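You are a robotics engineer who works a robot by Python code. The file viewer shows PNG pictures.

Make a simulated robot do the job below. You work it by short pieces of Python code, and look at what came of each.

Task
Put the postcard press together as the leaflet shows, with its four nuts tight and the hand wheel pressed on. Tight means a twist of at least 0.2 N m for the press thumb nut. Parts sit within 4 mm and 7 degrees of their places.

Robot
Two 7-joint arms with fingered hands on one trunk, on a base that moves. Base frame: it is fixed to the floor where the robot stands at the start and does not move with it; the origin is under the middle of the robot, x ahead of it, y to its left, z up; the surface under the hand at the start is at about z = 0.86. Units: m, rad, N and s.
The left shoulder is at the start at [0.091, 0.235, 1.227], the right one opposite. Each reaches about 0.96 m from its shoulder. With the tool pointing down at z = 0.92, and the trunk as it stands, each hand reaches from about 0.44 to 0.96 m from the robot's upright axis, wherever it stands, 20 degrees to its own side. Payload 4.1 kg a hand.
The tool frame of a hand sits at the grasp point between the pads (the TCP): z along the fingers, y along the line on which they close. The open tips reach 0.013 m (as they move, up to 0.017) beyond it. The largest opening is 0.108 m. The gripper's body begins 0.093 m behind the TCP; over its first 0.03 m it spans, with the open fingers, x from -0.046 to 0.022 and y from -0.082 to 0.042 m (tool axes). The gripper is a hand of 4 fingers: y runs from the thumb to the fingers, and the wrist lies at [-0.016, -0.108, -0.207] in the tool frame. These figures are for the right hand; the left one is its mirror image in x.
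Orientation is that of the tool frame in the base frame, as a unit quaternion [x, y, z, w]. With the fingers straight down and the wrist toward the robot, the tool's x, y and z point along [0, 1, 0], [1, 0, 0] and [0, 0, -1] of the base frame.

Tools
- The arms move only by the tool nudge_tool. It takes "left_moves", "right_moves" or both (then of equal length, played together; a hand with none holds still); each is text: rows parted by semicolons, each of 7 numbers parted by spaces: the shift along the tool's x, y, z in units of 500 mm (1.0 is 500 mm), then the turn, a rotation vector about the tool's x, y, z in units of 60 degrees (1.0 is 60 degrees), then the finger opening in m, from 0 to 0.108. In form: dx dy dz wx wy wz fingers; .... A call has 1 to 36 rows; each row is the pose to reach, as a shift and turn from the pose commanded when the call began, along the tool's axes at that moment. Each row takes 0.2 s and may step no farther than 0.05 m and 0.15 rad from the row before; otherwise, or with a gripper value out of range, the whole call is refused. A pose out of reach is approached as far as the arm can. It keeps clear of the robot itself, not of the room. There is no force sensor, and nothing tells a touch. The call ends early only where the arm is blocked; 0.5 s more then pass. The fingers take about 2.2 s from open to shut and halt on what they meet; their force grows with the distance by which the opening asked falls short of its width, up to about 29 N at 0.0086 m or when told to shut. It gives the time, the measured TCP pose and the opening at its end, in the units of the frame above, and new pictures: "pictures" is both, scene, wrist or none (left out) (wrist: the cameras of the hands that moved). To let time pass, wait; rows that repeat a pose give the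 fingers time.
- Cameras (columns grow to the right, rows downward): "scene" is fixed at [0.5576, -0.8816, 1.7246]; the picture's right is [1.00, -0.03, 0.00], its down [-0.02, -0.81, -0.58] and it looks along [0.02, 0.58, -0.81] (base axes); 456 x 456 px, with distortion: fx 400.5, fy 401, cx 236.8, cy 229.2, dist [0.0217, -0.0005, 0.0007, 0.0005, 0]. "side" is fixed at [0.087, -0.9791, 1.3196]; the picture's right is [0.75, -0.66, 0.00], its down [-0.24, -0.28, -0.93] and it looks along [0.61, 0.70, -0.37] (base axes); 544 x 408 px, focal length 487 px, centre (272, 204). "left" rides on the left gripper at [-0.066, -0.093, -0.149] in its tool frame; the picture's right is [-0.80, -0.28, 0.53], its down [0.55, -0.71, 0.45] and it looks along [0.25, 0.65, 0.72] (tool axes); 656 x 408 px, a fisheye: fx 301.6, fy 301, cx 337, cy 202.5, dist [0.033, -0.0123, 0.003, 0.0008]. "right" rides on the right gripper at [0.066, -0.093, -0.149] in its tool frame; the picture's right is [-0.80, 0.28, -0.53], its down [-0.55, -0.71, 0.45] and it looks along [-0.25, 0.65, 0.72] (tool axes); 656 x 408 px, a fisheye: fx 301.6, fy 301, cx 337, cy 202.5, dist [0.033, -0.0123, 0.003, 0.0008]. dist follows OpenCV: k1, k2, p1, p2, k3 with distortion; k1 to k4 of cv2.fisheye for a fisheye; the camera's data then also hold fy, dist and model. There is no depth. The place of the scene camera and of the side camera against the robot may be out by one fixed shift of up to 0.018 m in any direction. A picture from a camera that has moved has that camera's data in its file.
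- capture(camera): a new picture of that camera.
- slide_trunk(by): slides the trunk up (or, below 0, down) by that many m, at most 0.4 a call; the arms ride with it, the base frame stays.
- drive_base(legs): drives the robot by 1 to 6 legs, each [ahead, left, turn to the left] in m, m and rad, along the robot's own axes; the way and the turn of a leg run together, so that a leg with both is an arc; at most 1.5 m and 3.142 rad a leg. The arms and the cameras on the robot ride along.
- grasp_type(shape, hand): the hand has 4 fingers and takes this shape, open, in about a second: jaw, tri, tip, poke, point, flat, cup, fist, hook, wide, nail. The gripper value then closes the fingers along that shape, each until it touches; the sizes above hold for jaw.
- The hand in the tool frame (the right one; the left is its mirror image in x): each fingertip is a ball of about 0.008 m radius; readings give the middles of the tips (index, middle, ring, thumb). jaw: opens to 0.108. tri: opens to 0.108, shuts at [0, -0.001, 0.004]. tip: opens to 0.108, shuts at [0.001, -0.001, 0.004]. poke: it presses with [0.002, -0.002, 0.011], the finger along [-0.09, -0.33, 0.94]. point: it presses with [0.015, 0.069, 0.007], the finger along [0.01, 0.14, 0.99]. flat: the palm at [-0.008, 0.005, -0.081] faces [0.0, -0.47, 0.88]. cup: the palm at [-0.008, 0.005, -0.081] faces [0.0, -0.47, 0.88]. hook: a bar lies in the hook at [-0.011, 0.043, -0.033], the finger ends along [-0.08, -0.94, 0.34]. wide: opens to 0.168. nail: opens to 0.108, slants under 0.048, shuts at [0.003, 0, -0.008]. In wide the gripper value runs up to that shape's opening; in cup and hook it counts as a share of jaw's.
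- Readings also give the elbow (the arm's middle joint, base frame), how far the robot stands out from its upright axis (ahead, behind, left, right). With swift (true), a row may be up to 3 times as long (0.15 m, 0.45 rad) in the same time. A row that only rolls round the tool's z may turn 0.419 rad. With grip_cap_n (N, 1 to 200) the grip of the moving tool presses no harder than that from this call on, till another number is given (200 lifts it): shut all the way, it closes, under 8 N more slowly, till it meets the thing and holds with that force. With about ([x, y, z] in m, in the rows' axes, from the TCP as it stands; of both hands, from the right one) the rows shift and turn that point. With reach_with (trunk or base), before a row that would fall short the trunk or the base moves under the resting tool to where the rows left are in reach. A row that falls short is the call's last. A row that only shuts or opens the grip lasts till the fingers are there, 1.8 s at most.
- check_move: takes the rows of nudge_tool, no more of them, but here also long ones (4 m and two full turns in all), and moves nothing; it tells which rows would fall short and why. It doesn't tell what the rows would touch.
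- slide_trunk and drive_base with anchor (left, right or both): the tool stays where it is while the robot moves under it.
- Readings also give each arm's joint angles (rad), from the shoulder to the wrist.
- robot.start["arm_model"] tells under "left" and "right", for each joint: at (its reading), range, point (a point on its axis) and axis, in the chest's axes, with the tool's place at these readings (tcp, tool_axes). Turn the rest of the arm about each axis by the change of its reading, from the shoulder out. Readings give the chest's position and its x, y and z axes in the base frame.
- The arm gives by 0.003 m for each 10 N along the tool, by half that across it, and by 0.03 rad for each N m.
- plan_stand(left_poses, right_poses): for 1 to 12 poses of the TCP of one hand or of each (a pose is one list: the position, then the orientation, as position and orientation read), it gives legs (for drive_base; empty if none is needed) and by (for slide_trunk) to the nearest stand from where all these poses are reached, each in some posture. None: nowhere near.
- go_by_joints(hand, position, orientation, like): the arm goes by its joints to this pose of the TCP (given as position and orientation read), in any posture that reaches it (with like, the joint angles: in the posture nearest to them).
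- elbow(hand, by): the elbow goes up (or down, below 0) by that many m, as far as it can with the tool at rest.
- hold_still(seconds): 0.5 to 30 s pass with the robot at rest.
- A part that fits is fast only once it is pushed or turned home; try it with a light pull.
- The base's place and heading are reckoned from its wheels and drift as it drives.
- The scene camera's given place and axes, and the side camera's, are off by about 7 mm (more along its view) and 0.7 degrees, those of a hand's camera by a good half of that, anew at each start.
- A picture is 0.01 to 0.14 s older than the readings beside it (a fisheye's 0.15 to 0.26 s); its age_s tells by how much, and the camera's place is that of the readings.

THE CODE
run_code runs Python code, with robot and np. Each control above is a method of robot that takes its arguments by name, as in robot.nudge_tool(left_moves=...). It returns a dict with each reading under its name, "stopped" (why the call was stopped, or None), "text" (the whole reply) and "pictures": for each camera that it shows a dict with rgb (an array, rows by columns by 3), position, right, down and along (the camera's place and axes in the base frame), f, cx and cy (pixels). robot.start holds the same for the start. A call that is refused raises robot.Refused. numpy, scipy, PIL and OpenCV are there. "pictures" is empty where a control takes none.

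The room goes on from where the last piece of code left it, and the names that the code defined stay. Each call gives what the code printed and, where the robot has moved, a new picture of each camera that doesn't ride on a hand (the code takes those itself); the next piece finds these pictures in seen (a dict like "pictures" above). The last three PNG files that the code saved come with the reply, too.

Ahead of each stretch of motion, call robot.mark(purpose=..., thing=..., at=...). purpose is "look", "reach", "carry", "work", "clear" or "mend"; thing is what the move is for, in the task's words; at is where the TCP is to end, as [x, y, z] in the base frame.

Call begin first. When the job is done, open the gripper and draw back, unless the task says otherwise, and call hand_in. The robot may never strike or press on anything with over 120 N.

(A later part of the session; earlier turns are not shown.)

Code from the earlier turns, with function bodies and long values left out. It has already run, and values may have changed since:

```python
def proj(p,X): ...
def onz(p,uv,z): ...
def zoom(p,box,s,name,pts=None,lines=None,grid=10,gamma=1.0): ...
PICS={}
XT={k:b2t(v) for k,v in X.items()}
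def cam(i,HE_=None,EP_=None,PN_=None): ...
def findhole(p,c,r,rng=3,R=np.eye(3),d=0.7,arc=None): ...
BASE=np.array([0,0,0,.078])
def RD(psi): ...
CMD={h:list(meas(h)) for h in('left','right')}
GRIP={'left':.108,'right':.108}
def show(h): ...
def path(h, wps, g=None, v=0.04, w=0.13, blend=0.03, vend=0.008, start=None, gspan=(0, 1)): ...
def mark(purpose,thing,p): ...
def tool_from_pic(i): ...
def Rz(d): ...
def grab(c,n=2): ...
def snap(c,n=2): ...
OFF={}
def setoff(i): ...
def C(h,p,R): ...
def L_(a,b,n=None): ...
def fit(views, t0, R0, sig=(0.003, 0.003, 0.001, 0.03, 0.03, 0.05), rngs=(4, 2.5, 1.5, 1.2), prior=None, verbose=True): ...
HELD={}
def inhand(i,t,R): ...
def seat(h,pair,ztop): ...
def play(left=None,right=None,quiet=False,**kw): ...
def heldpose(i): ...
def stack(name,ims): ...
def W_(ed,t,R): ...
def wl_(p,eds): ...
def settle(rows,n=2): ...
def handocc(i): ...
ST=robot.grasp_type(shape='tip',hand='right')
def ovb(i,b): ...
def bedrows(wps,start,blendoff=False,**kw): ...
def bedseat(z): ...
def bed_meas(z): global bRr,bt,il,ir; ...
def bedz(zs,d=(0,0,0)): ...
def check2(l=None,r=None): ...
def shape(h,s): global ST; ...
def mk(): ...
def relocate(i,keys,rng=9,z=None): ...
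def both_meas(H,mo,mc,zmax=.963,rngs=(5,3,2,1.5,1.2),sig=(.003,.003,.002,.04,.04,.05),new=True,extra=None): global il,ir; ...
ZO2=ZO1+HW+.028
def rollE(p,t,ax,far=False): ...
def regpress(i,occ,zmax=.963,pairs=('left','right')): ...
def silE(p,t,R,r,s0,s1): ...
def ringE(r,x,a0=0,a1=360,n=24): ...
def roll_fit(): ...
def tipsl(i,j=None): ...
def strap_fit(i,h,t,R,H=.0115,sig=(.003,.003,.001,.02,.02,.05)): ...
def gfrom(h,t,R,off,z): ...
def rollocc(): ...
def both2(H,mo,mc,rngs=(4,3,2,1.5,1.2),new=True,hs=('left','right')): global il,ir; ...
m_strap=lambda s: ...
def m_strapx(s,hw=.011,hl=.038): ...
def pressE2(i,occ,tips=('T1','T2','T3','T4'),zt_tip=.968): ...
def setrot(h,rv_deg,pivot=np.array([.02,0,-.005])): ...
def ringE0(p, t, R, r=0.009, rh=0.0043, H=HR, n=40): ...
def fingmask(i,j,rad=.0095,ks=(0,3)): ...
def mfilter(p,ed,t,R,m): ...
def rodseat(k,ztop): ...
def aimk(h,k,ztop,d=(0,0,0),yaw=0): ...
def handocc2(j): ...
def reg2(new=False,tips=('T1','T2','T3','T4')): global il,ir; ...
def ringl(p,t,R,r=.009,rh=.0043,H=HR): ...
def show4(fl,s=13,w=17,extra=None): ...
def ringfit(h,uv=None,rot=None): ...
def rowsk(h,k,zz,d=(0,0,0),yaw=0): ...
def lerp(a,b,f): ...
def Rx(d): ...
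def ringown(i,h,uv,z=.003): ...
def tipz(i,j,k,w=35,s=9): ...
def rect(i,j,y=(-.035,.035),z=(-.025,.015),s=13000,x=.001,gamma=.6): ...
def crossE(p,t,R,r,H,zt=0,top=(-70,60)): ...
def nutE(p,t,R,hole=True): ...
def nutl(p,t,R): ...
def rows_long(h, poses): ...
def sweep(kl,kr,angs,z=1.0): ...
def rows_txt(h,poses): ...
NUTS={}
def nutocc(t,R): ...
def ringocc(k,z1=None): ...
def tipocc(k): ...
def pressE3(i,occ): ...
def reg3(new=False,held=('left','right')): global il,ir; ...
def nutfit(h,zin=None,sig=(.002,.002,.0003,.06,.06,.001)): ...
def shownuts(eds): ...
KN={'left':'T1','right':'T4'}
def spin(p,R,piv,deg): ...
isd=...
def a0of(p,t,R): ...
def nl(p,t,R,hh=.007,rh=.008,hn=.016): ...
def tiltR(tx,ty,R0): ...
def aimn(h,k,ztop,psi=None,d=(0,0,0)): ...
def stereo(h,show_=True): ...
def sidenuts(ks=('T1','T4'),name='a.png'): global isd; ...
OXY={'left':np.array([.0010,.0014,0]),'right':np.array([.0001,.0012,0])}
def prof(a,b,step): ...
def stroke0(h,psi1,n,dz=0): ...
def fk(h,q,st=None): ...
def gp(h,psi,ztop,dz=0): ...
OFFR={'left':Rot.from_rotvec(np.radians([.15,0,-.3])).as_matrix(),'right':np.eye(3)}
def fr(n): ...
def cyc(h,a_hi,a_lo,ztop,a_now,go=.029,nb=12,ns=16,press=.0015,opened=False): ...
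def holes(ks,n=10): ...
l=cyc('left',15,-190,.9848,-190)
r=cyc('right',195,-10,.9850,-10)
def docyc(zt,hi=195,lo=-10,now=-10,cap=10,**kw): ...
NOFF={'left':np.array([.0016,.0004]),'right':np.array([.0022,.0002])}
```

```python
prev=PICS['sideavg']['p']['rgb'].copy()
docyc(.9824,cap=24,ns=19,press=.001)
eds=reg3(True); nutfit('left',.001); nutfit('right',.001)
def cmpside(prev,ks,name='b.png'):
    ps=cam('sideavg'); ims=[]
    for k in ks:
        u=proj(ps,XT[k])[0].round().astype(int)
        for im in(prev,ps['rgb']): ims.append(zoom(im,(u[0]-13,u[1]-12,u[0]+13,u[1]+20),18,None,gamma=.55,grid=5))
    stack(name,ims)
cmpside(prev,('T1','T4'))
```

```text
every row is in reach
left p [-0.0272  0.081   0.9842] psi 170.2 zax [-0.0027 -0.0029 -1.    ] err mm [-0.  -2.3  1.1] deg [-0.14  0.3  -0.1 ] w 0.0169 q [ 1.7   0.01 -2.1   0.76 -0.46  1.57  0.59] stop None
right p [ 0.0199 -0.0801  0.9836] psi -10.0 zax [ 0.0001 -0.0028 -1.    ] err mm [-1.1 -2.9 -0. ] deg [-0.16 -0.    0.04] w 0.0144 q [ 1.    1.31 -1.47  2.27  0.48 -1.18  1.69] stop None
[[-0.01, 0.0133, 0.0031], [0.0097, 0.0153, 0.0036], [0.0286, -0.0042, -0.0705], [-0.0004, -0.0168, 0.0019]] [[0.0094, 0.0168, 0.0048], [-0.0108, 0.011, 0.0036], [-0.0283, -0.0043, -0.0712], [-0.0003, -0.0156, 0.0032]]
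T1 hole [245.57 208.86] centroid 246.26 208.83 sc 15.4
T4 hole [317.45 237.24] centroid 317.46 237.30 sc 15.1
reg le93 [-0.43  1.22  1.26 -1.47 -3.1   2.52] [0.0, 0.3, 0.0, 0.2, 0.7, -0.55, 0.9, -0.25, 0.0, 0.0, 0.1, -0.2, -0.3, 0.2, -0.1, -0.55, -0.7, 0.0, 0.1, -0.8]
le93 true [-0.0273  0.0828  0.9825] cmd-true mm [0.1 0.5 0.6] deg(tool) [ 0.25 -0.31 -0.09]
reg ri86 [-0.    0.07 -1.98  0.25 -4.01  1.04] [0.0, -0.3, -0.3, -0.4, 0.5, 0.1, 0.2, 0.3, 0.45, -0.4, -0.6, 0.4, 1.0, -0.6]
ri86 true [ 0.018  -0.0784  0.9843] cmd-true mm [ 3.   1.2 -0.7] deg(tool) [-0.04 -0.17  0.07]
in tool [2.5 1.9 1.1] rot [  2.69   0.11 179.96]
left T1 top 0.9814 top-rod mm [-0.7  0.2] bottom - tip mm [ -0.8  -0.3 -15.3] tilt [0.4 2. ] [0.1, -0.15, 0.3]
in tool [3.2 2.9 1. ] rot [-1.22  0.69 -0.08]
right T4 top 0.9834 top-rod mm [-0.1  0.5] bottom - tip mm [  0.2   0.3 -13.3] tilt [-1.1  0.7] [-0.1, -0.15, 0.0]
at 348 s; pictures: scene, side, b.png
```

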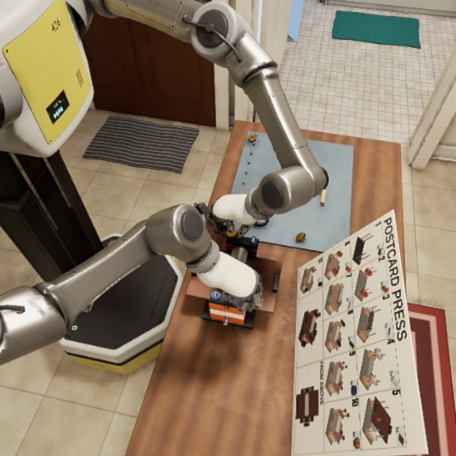

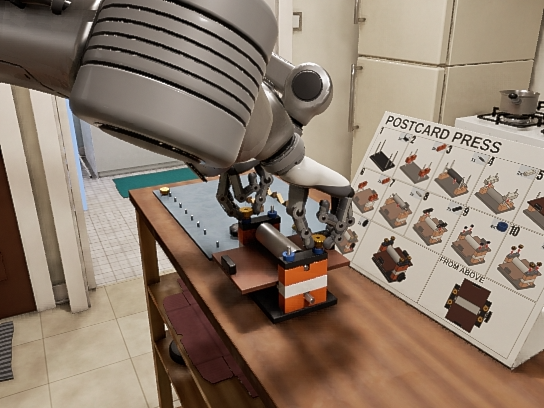

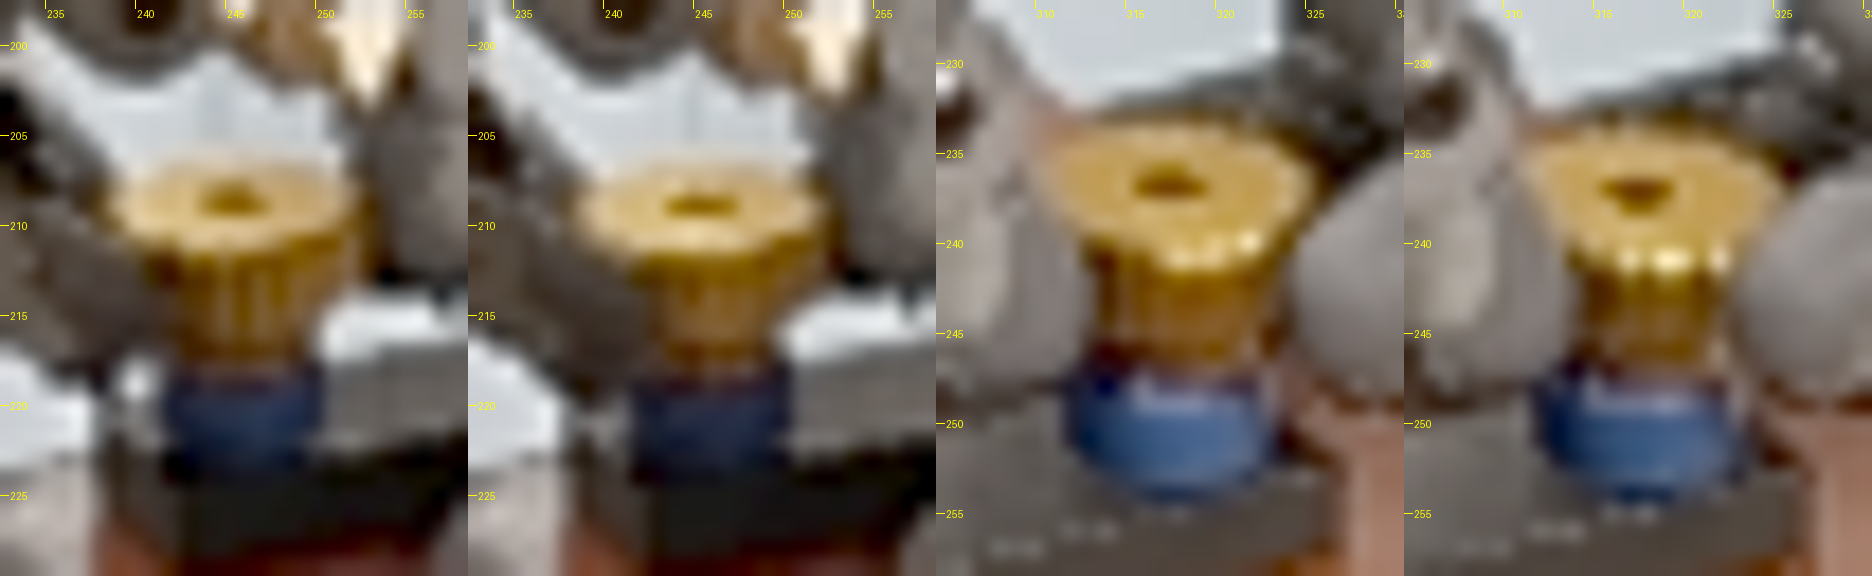

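```python
prev=PICS['sideavg']['p']['rgb'].copy()
docyc(.9818,cap=24,ns=19,press=.001)
eds=reg3(True); nutfit('left',.001); nutfit('right',.001)
cmpside(prev,('T1','T4'))
```

```text
every row is in reach
left p [-0.0265  0.0849  0.9842] psi 170.3 zax [-0.0057 -0.0002 -1.    ] err mm [0.7 1.6 1.7] deg [ 0.02  0.47 -0.  ] w 0.0146 q [ 1.74  0.02 -2.18  0.8  -0.37  1.56  0.56] stop None
right p [ 0.0203 -0.0827  0.9827] psi -10.0 zax [-0.0027 -0.0029 -1.    ] err mm [-0.7 -5.4 -0.3] deg [-0.17  0.16  0.04] w 0.0135 q [ 1.03  1.32 -1.49  2.28  0.5  -1.17  1.69] stop None
[[-0.0082, 0.0111, 0.0026], [0.0103, 0.0173, 0.0046], [0.0268, -0.0038, -0.071], [0.0, -0.0153, 0.0036]] [[0.0079, 0.017, 0.0037], [-0.0093, 0.0089, 0.0027], [-0.0283, -0.0043, -0.0712], [0.0001, -0.0147, 0.0018]]
T1 hole [245.47 209.06] centroid 245.87 208.96 sc 15.2
T4 hole [317.45 237.34] centroid 317.44 237.39 sc 16.7
reg le94 [-0.18  0.86  0.46 -4.53 -2.53 -0.92] [0.0, 0.4, -0.05, 0.5, 0.3, 0.05, 0.2, -0.25, 0.15, 0.0, 0.0, -0.1, -0.4, 0.4, -0.15, 0.0, -0.3, 0.0, 0.5, -0.2]
le94 true [-0.026   0.0867  0.9825] cmd-true mm [-1.2 -3.4 -0. ] deg(tool) [ 0.47 -0.01 -0.  ]
reg ri87 [ 0.51  0.3  -2.13 -0.61 -3.13  1.29] [-0.2, -0.4, -0.4, -0.35, 0.7, 0.25, 0.2, -1.4, 0.4, -0.5, 0.0, 0.0, 0.6, -0.45]
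ri87 true [ 0.018  -0.0814  0.9832] cmd-true mm [ 3.   4.1 -0.2] deg(tool) [-0.15 -0.09  0.05]
in tool [4.  4.2 1.1] rot [  4.93   7.17 179.74]
left T1 top 0.9815 top-rod mm [-2.   3.1] bottom - tip mm [ -0.9   2.  -15.1] tilt [-3.6  3.8] [0.3, 0.5, -0.3]
in tool [5.4 3.2 0.9] rot [-2.51  0.24 -0.09]
right T4 top 0.9823 top-rod mm [ 0.5 -0.3] bottom - tip mm [  1.2  -0.4 -14.4] tilt [-2.3  0.5] [-0.05, -0.2, -0.2]
at 358 s; pictures: scene, side, b.png
```

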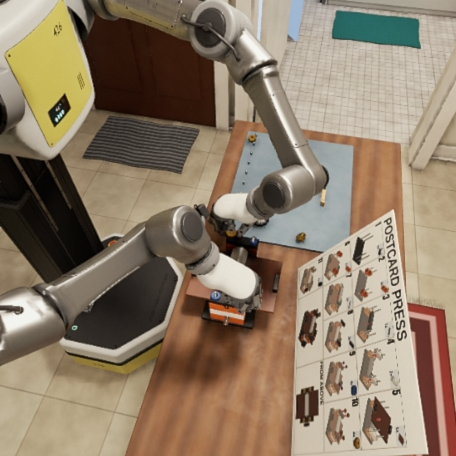

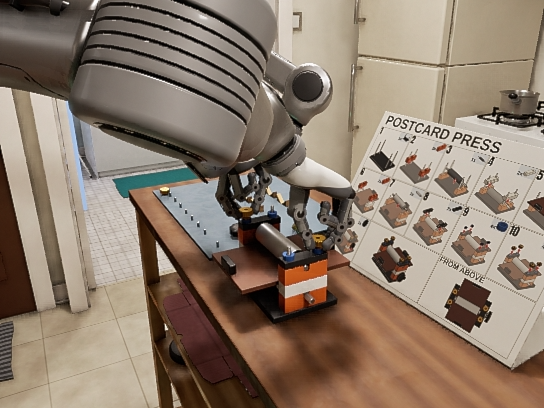

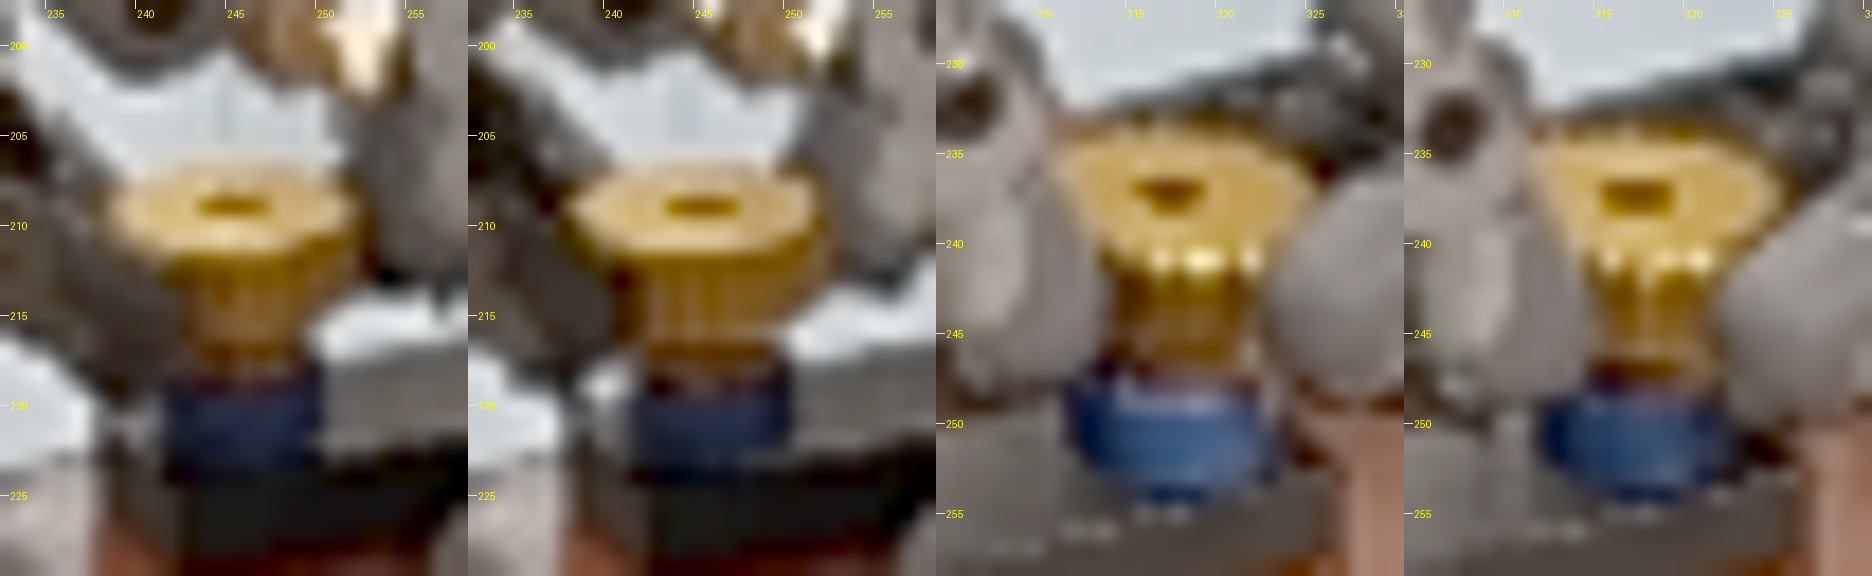

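```python
l=cyc('left',-120,-190,.9812,-190,nb=5,ns=9,press=.0005); r=cyc('right',60,-10,.9815,-10,nb=5,ns=9,press=.0005)
SV=[PICS['sideavg']['p']['rgb'].copy()]
if check2(l,r):
    mark('work','press thumb nuts',r[-1][0])
    play(l[:9],r[:9],grip_cap_n=29); print(ST['left_fingertips'],ST['right_fingertips']); SV.append(grab('side',8)['rgb'].copy())
    play(settle(l[9:],1),settle(r[9:],1)); print(ST['left_fingertips'],ST['right_fingertips'])
    holes(('T1','T4')); SV.append(PICS['sideavg']['p']['rgb'].copy())
    ps=cam('sideavg'); 
    for k,nm in(('T1','a.png'),('T4','b.png')):
        u=proj(ps,XT[k])[0].round().astype(int); stack(nm,[zoom(im,(u[0]-13,u[1]-10,u[0]+13,u[1]+18),22,None,gamma=.55,grid=5) for im in SV])
```

```text
every row is in reach
left p [-0.0307  0.0839  0.9835] psi -120.0 zax [-0.004   0.0006 -1.    ] err mm [-1.6  1.   0.6] deg [-0.1   0.3  -0.33] w 0.0173 q [ 1.71  0.38 -2.07  1.39 -0.26  0.65  1.5 ] stop None
right p [ 0.0249 -0.0772  0.984 ] psi 59.8 zax [-0.0014  0.0042 -1.    ] err mm [ 1.5 -0.8  0.3] deg [ 0.24  0.08 -0.24] w 0.0156 q [ 1.46  1.38 -1.87  2.05  1.72 -0.35 -0.28] stop None
[[-0.0094, 0.0146, 0.0036], [0.0095, 0.0179, 0.0041], [0.0268, -0.0078, -0.0634], [0.0, -0.0153, 0.0036]] [[0.0115, 0.0164, 0.0045], [-0.0082, 0.0123, 0.003], [-0.0277, -0.0079, -0.0625], [0.0007, -0.017, 0.0027]]
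left p [-0.0247  0.0896  0.9817] psi 170.0 zax [-0.0002  0.0085 -1.    ] err mm [ 2.5  6.2 -0.7] deg [ 0.51  0.16 -0.25] w 0.0132 q [ 1.69  0.01 -2.1   0.76 -0.48  1.58  0.59] stop None
right p [ 0.0219 -0.0783  0.9834] psi -9.0 zax [ 0.  0. -1.] err mm [ 0.9 -1.1  0.2] deg [0.   0.   0.97] w 0.0125 q [ 1.    1.31 -1.49  2.27  0.47 -1.15  1.69] stop None
[[-0.0065, 0.0016, -0.0015], [0.0101, 0.0211, 0.0049], [0.0267, -0.0051, -0.0703], [-0.002, -0.0061, 0.0005]] [[0.0097, 0.0154, 0.0044], [-0.0098, 0.0129, 0.0042], [-0.027, -0.0045, -0.0716], [0.0007, -0.017, 0.0027]]
T1 hole [244.77 209.46] centroid 244.79 209.40 sc 12.6
T4 hole [317.95 237.34] centroid 318.05 237.41 sc 16.0
at 364 s; pictures: scene, side, a.png, b.png
```

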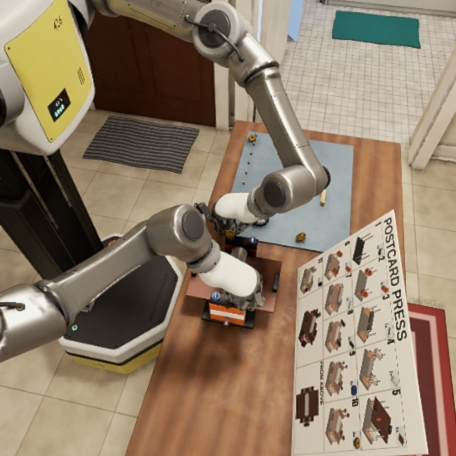

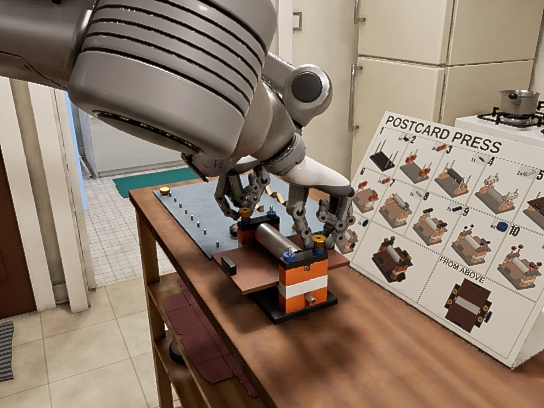

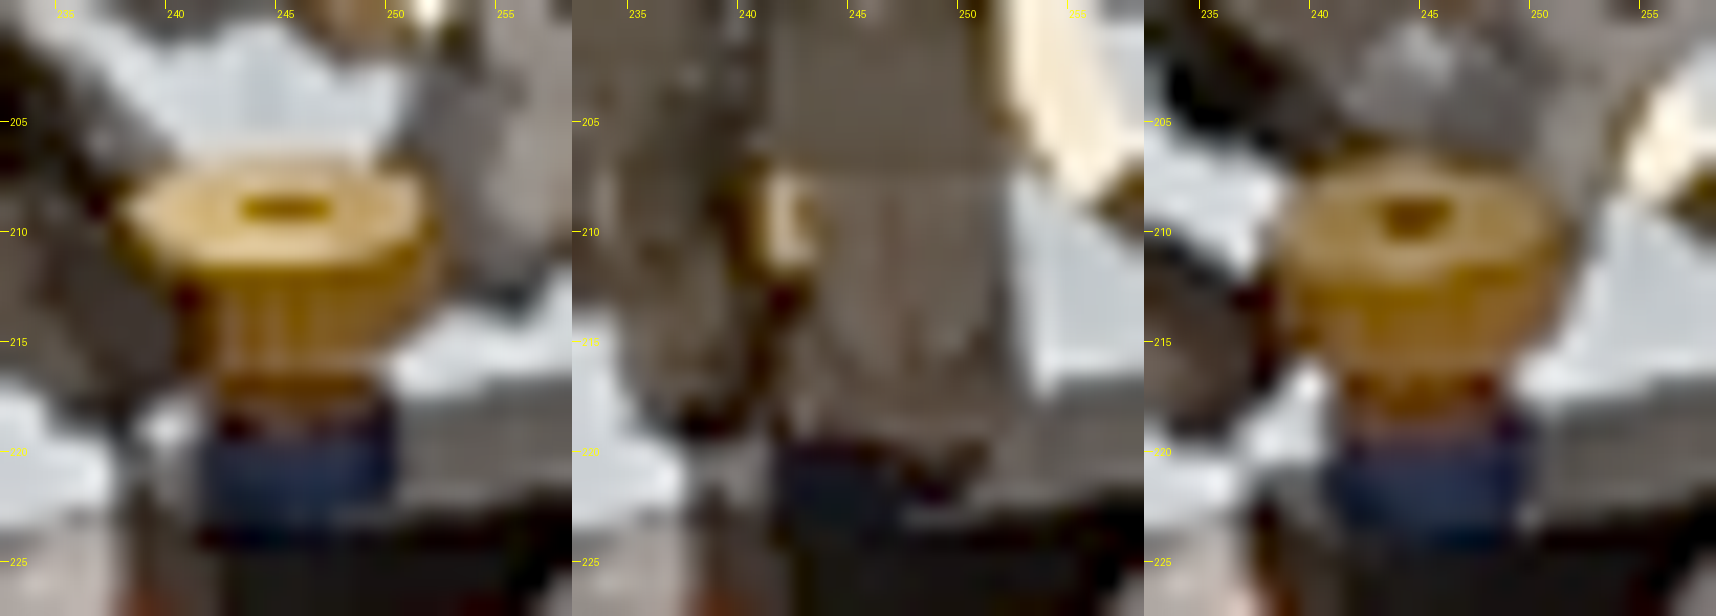

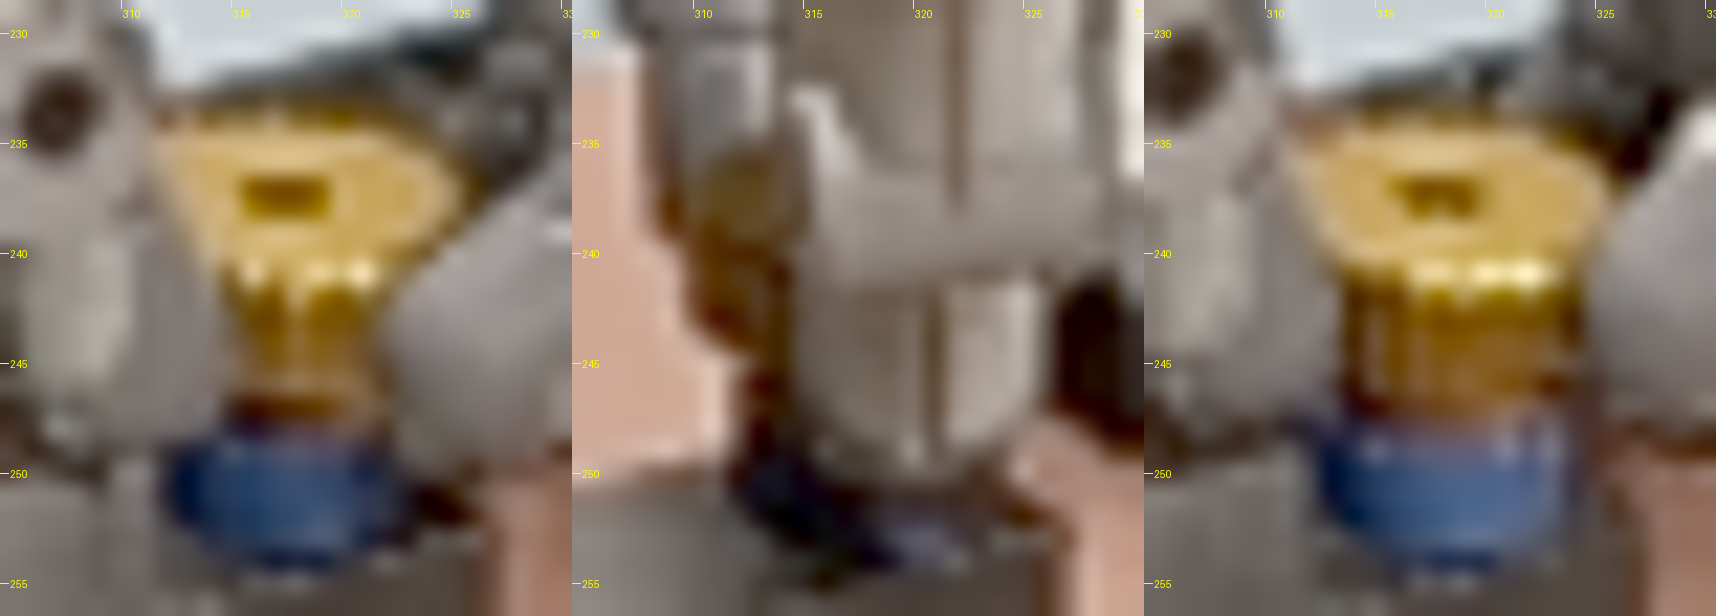

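```python
NUTS['T1']=.9812; NUTS['T4']=.9815
pl0,Rl0=CMD['left']; pr0,Rr0=CMD['right']
N1=np.array([-.056,.5266,.8807])
OFF['left']=(np.array([.001,.001,.0007]),OFFR['left']); OFF['right']=(np.array([.0005,.0015,.001]),np.eye(3))
RL=RD(-186); tgt=C('left',N1-RL@np.r_[NOFF['left'],0]+[0,0,.032],RL)
l=[(pl0,Rl0,.036)]; r=[(pr0,Rr0,.036)]
GRIP['left']=GRIP['right']=.036
l+=path('left',[(pl0+[0,0,.035],None),(np.array([-.04,.20,1.025]),None),(np.r_[tgt[0][:2]+[0,-.03],.975],tgt[1]),tgt],g=.033,blend=.02)
r+=path('right',[(pr0+[0,0,.035],None),(np.array([.01,-.225,1.02]),RD(85))],blend=.02)
print(len(l),len(r)); ok=check2(settle(l),r)
```

```text
17 18
every row is in reach
at 364 s; pictures: scene, side
```

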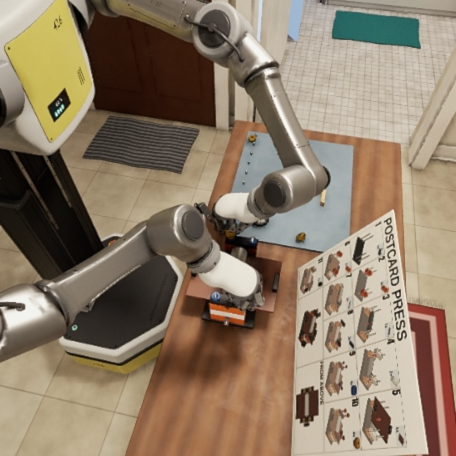

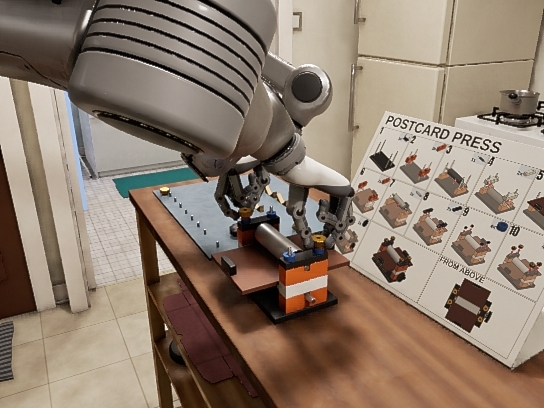

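```python
def sideE():
    e=[]
    t,R=seat('x','right',ZO2); ps=cam('si24'); s=np.sign((R.T@(ps['position']-t))[1]); sx=np.sign((R.T@(ps['position']-t))[0])
    a=[L_([q*.038,s*.011,-.002],[q*.038,s*.011,-.075],24) for q in(1,-1)]+[L_([sx*.038,-s*.011,-.002],[sx*.038,-s*.011,-.026])]
    for z in(0,-.028,-.049,-.077): a+=[L_([-.036,s*.011,z],[-.009,s*.011,z]),L_([.012,s*.011,z],[.036,s*.011,z])]
    e+=W_(a,t,R)
    t,R=seat('x','left',ZO2); s=np.sign((R.T@(ps['position']-t))[1]); sx=np.sign((R.T@(ps['position']-t))[0])
    a=[L_([sx*.038,q*.011,.008],[sx*.038,q*.011,-.026],20) for q in(-s,)]+[L_([-sx*.038,s*.011,.009],[-sx*.038,s*.011,-.02],20),L_([sx*.036,s*.011,0],[sx*.018,s*.011,0]),L_([sx*.036,s*.011,-.028],[sx*.018,s*.011,-.028])]
    e+=W_(a,t,R)
    c=np.r_[BASE[:2],0]; Rb=Rz(np.degrees(BASE[2]))
    e+=W_([L_([-.055,-.0915,.861],[.055,-.0915,.861],30),L_([-.0595,-.088,.861],[-.0595,-.02,.861],20),L_([.0595,-.09,.8699],[.0595,-.07,.8699],8)],c,Rb)
    return e
SE0=sideE(); BASE0=BASE.copy(); XT0={k:XT[k].copy() for k in XT}; c0=np.r_[BASE0[:2],.9]
def sidefit(i,init=(0,0,0)):
    p=cam(i); t,R=fit([(p,[(W-c0,Tn) for W,Tn in SE0])],c0+[init[0],init[1],0],Rz(init[2]),sig=(.01,.01,1e-5,1e-4,1e-4,.1),rngs=(2.5,2,1.5,1.2,1.2),verbose=False)
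    return np.r_[(t-c0)[:2],np.degrees(np.arctan2(R[1,0],R[0,0]))]
for i in('si20','si21','si22','si23','si24','sideavg'): print(i,(sidefit(i)*[1e3,1e3,1]).round(2))
p=cam('sideavg'); zoom(p,(215,190,355,330),8,'a.png',lines=wl_(p,SE0),gamma=.6,grid=20)
```

```text
si20 [-0.39  0.99  0.36]
si21 [-0.18  1.05  0.31]
si22 [-0.41  1.    0.35]
si23 [-0.39  1.05  0.37]
si24 [-0.34  1.13  0.36]
sideavg [-0.77  0.23  1.21]
at 364 s; pictures: a.png
```

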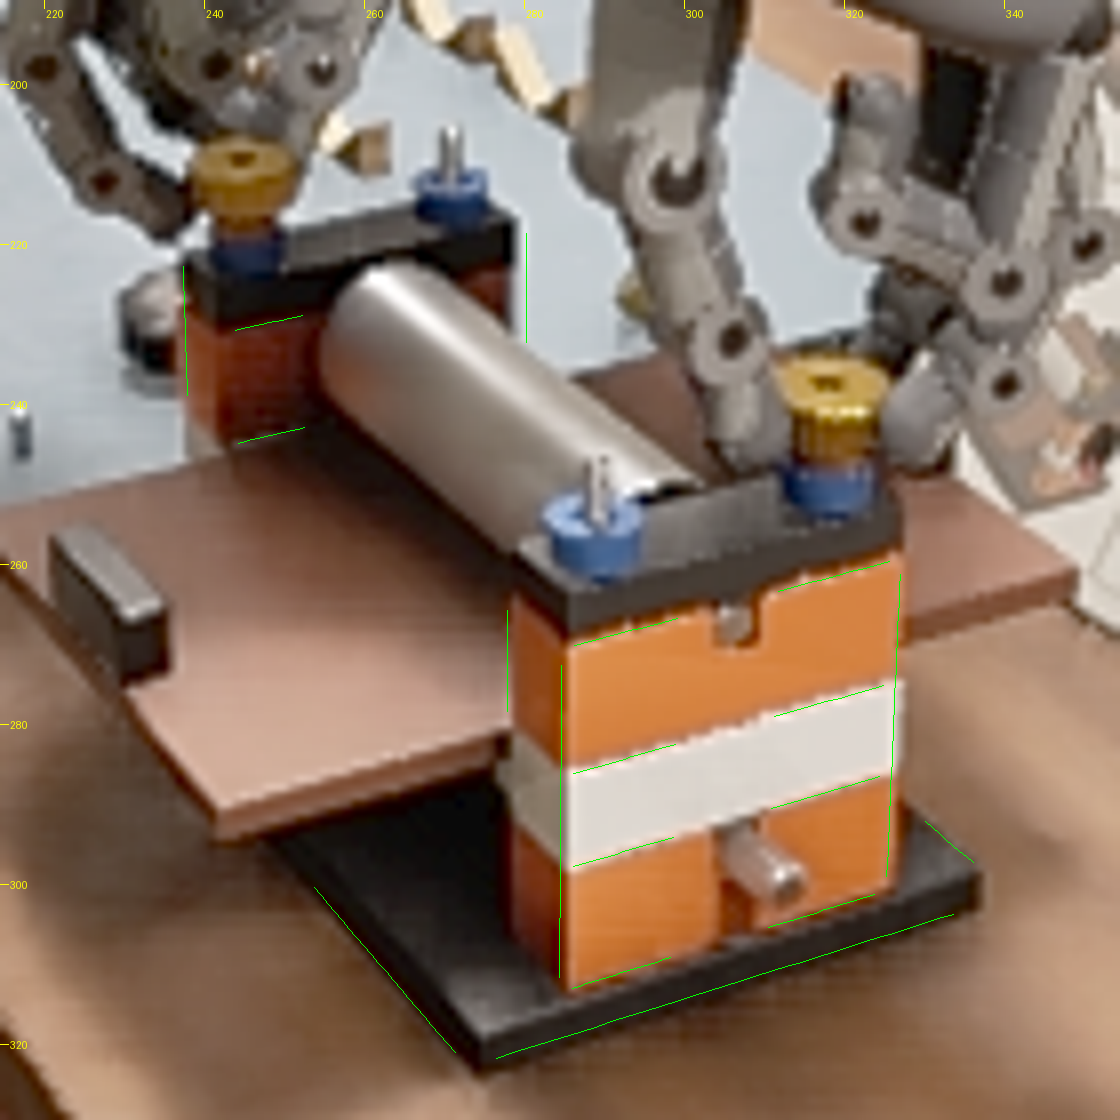

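```python
SREF=np.mean([sidefit(i) for i in('si20','si22','si23','si24')],0); PT=np.zeros(3)
def updpress(i=None):
    global PT,BASE,isd
    if i is None: i=isd=snap('side',6)
    f=sidefit(i,PT+SREF); PT=f-SREF; print('press moved',(PT*[1e3,1e3,1]).round(2))
    for k in('T1','T2','T3','T4'): XT[k]=Rz(PT[2])@(XT0[k]-c0)+c0+[PT[0],PT[1],0]
    BASE=BASE0.copy(); BASE[:2]+=PT[:2]; BASE[2]+=np.radians(PT[2])
updpress('sideavg')
NOFF['left']=np.array([.0010,.0002])
mark('work','press thumb nut',gp('left',-175,.9812)[0])
p0,R0=CMD['left']; GRIP['left']=0; GRIP['right']=0
l=[(p0,R0,.034)]+[(*gp('left',a,.9812),.030) for a in(-182,-166,-152,-148,-148)]
play(l); l=[(*gp('left',-148,.9812),0)]*2
play(l); print(ST['left_fingertips'])
for a0 in (-148,-163):
    play([(*gp('left',a0-d,.9812,-.0005),0) for d in (4,10,15,15)]); print(ST['left_fingertips'])
show('right'); updpress()
```

```text
press moved [-0.39 -0.82  0.85]
left p [-0.03    0.0806  0.9836] psi -147.9 zax [-0.0045 -0.0003 -1.    ] err mm [-0.2 -1.   0.7] deg [-0.1   0.38 -0.2 ] w 0.0311 q [ 1.66  0.25 -2.01  1.11 -0.36  1.09  1.17] stop None
left p [-0.0301  0.0807  0.9834] psi -147.9 zax [-0.0045 -0.0003 -1.    ] err mm [-0.3 -0.9  0.5] deg [-0.1   0.38 -0.2 ] w 0.0182 q [ 1.66  0.25 -2.01  1.11 -0.36  1.09  1.17] stop None
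[[-0.0103, 0.0165, 0.004], [0.0096, 0.017, 0.0042], [0.0263, -0.0067, -0.0671], [-0.0001, -0.0166, 0.0024]]
left p [-0.0296  0.0809  0.9831] psi -162.9 zax [ 0.0025 -0.0037 -1.    ] err mm [-0.1 -0.8  0.7] deg [-0.26  0.   -0.19] w 0.0182 q [ 1.66  0.17 -2.02  0.98 -0.4   1.28  0.98] stop None
[[-0.0084, 0.0153, 0.0047], [0.0113, 0.016, 0.004], [0.0273, -0.0042, -0.0709], [0.0001, -0.0153, 0.0013]]
left p [-0.0291  0.0792  0.9833] psi -177.3 zax [ 0.0004 -0.0028 -1.    ] err mm [ 0.1 -2.5  0.9] deg [-0.17  0.13  0.45] w 0.0175 q [ 1.67  0.09 -2.04  0.85 -0.45  1.45  0.78] stop None
[[-0.0088, 0.0159, 0.0047], [0.0097, 0.0151, 0.0032], [0.0273, -0.0042, -0.0709], [0.0001, -0.0153, 0.0013]]
right p [ 0.0212 -0.0792  0.9845] psi -9.8 zax [ 0.0015 -0.0014 -1.    ] err mm [ 0.2 -1.9  1.3] deg [-0.08 -0.08  0.2 ] w 0.0134 q [ 1.01  1.31 -1.49  2.27  0.47 -1.17  1.7 ] stop None
press moved [-0.52 -0.92  0.96]
at 371 s; pictures: scene, side
```

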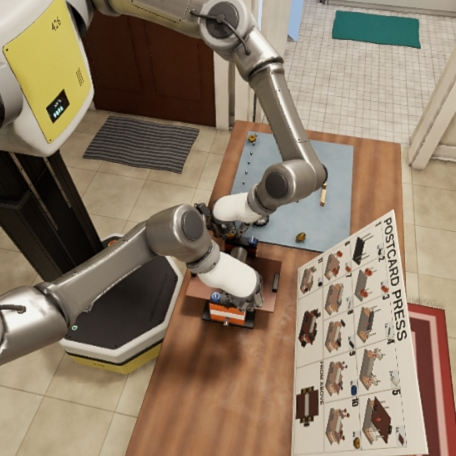

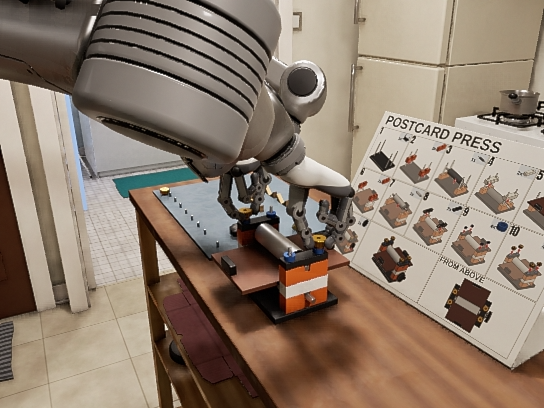

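```python
pr0,Rr0=CMD['right']; pv=np.r_[XT['T4'][:2],0]+OXY['right']
l=[(*gp('left',-178-d,.9812,-.0005),0) for d in (4,9,12,12)]; r=[(*spin(pr0,Rr0,pv,-d),0) for d in (2,5,7,7)]
play(l,r); print(ST['left_fingertips'],ST['right_fingertips']); holes(('T1','T4')); updpress('sideavg')
```

```text
left p [-0.029   0.0762  0.9834] psi 170.2 zax [-0.0042 -0.0015 -1.    ] err mm [ 0.4 -5.2  1. ] deg [-0.06  0.39 -0.1 ] w 0.0168 q [ 1.68  0.01 -2.06  0.76 -0.5   1.58  0.61] stop None
right p [ 0.0208 -0.0793  0.9844] psi -16.4 zax [ 0.0028 -0.0001 -1.    ] err mm [-0.1 -2.2  1.2] deg [-0.01 -0.16  0.56] w 0.0134 q [ 1.01  1.27 -1.47  2.27  0.49 -1.28  1.79] stop None
[[-0.0085, 0.0174, 0.0031], [0.0102, 0.0126, 0.0036], [0.0273, -0.0042, -0.0709], [-0.0003, -0.0165, 0.0028]] [[0.0086, 0.0161, 0.0055], [-0.009, 0.0122, 0.0044], [-0.027, -0.0045, -0.0716], [0.0002, -0.0157, 0.0018]]
T1 hole [244.45 209.61] centroid 244.76 209.62 sc 15.6
T4 hole [318.16 237.46] centroid 318.27 237.43 sc 15.0
press moved [-0.56 -1.    0.95]
at 373 s; pictures: scene, side
```

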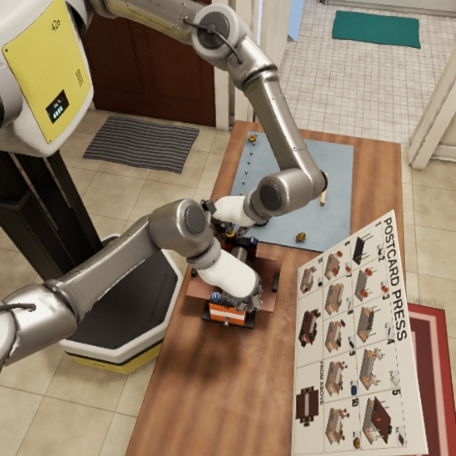

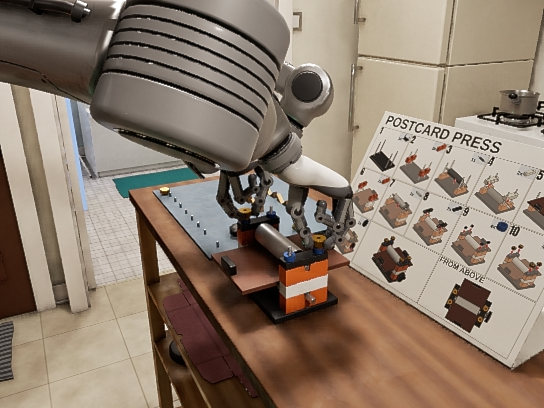

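```python
pl0,Rl0=CMD['left']; pr0,Rr0=CMD['right']
l=[(pl0,Rl0,.036)]; r=[(pr0,Rr0,.036)]
GRIP['left']=GRIP['right']=.036
l+=path('left',[(pl0+[0,0,.035],None),(np.array([-.04,.20,1.025]),None),(np.r_[tgt[0][:2]+[0,-.03],.975],tgt[1]),tgt],g=.033,blend=.02)
r+=path('right',[(pr0+[0,0,.035],None),(np.array([.01,-.225,1.02]),RD(85))],blend=.02)
if check2(settle(l),r):
    mark('reach','press thumb nut',tgt[0])
    play(settle(l),r,grip_cap_n=8)
    il=snap('left'); ir=snap('right'); updpress()
    p=cam(il); u=proj(p,N1)[0].round().astype(int); pins=[k for k in XT if abs(XT[k][0]+.047)<.01 and XT[k][1]>.15]; print({k:XT[k] for k in pins})
    zoom(p,(u[0]-90,u[1]-70,u[0]+90,u[1]+70),7,'a.png',lines=nl(p,N1,np.eye(3),.01),pts=proj(p,np.array([XT[k] for k in pins])),gamma=.7,grid=20)
    p=cam(ir); u=proj(p,np.array([0,-.04,.95]))[0].round().astype(int); zoom(p,(u[0]-110,u[1]-100,u[0]+110,u[1]+90),5,'b.png',gamma=.7,grid=20)
```

```text
every row is in reach
left p [-0.0531  0.5288  0.9136] psi 174.1 zax [ 0.0011  0.0043 -1.    ] err mm [ 1.3 -0.4  0.2] deg [ 0.26  0.08 -0.22] w 0.0329 q [ 1.48  0.95 -2.16  1.43 -0.94  1.33  0.33] stop None
right p [ 0.0098 -0.2255  1.0205] psi 84.9 zax [-0.0041  0.0017 -1.    ] err mm [-0.2 -0.5  0.5] deg [ 0.1   0.24 -0.12] w 0.0366 q [ 1.18  1.48 -1.4   1.61  2.37 -1.06 -1.41] stop None
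press moved [-0.68 -1.09  0.99]
{'N1': array([-0.056 ,  0.5266,  0.8808]), 'N3': array([-0.0567,  0.2738,  0.8807]), 'S21': array([-0.0566,  0.2309,  0.8765])}
at 378 s; pictures: scene, side, a.png, b.png
```

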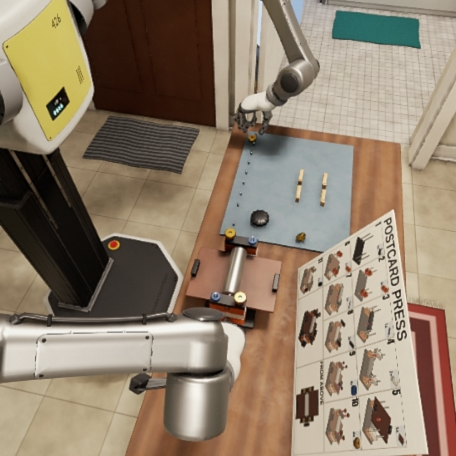

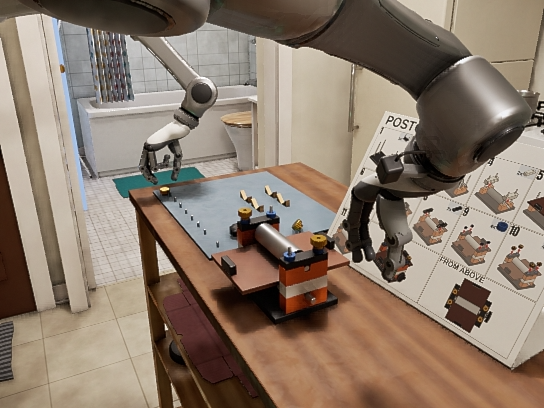

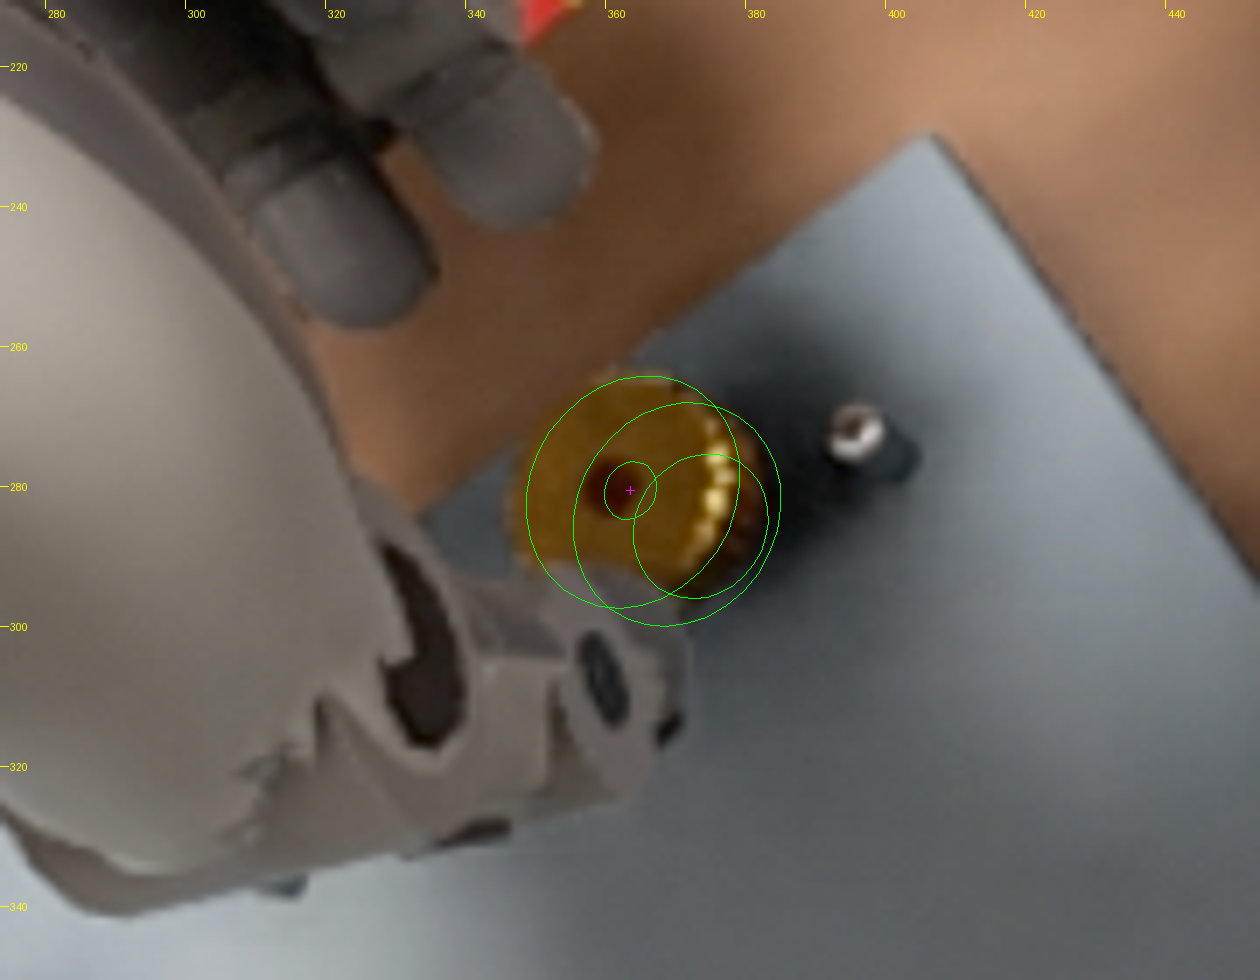

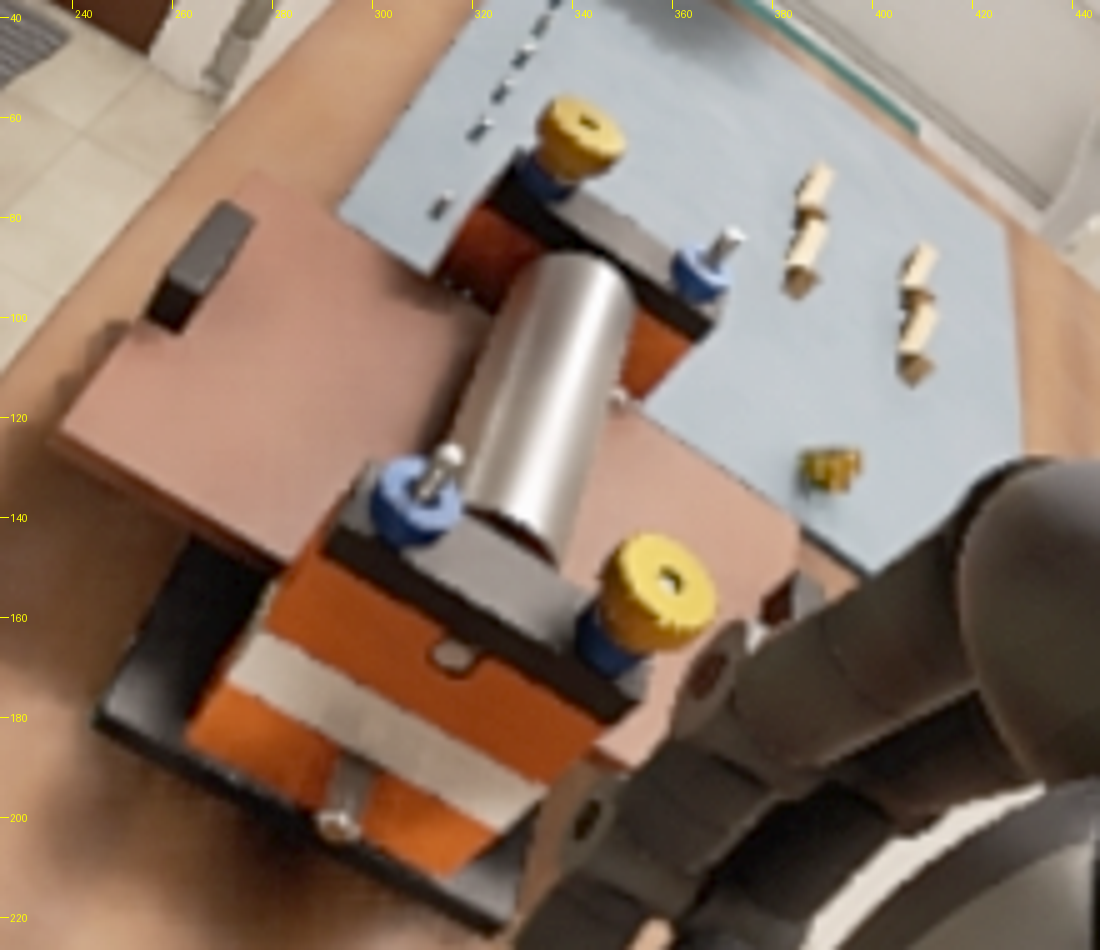

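```python
p=cam(il); uv,sc,_=findhole(p,N1,.003,4); n1=np.ravel(onz(p,uv,.8807)); tp,tR=tool_from_pic(il); print(uv,n1,tp, np.ravel(onz(p,(395.6,272),.875)))
setoff(il)
tg=C('left',n1-RL@np.r_[.0012,.0005,0]+[0,0,.002],RL); print(tg[0]-CMD['left'][0])
mark('reach','press thumb nut',tg[0])
l=settle(path('left',[(np.r_[tg[0][:2],.902],tg[1]),tg],blend=.008,v=.012),1)
play(l); il=snap('left'); p=cam(il); HELD['left']=(np.array([.0012,.0005,.002]),RL.T@Rz(180))
t,R=heldpose(il); uv,sc,_=findhole(p,t,.003,4); n=np.ravel(onz(p,uv,.8807)); inhand(il,n,R); print(ST['left_fingertips'])
u=uv.round().astype(int); zoom(p,(u[0]-50,u[1]-50,u[0]+70,u[1]+50),8,'a.png',lines=nl(p,n,np.eye(3),.01),gamma=.6,grid=20)
```

```text
[360.8563 280.1724] [-0.0575  0.525   0.8807] [-0.0548  0.5295  0.9138] [-0.0493  0.5482  0.875 ]
le95 true [-0.0548  0.5295  0.9138] cmd-true mm [ 0.4 -0.4 -0.4] deg(tool) [ 0.18  0.31 -0.25]
[-0.0021 -0.0034 -0.0311]
left p [-0.0564  0.5254  0.8833] psi 174.1 zax [-0.001  -0.0071 -1.    ] err mm [ 0.1 -0.3  1. ] deg [-0.08  0.2  -0.17] w 0.0329 q [ 1.43  0.91 -2.16  1.38 -0.95  1.29  0.31] stop None
in tool [-0.2 -2.8  2.4] rot [ 0. -0. 96.]
[[-0.0103, 0.0246, 0.0039], [0.0088, 0.0237, 0.004], [0.0278, -0.0082, -0.0604], [0.0019, -0.0246, 0.0034]]
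at 379 s; pictures: scene, side, a.png
```

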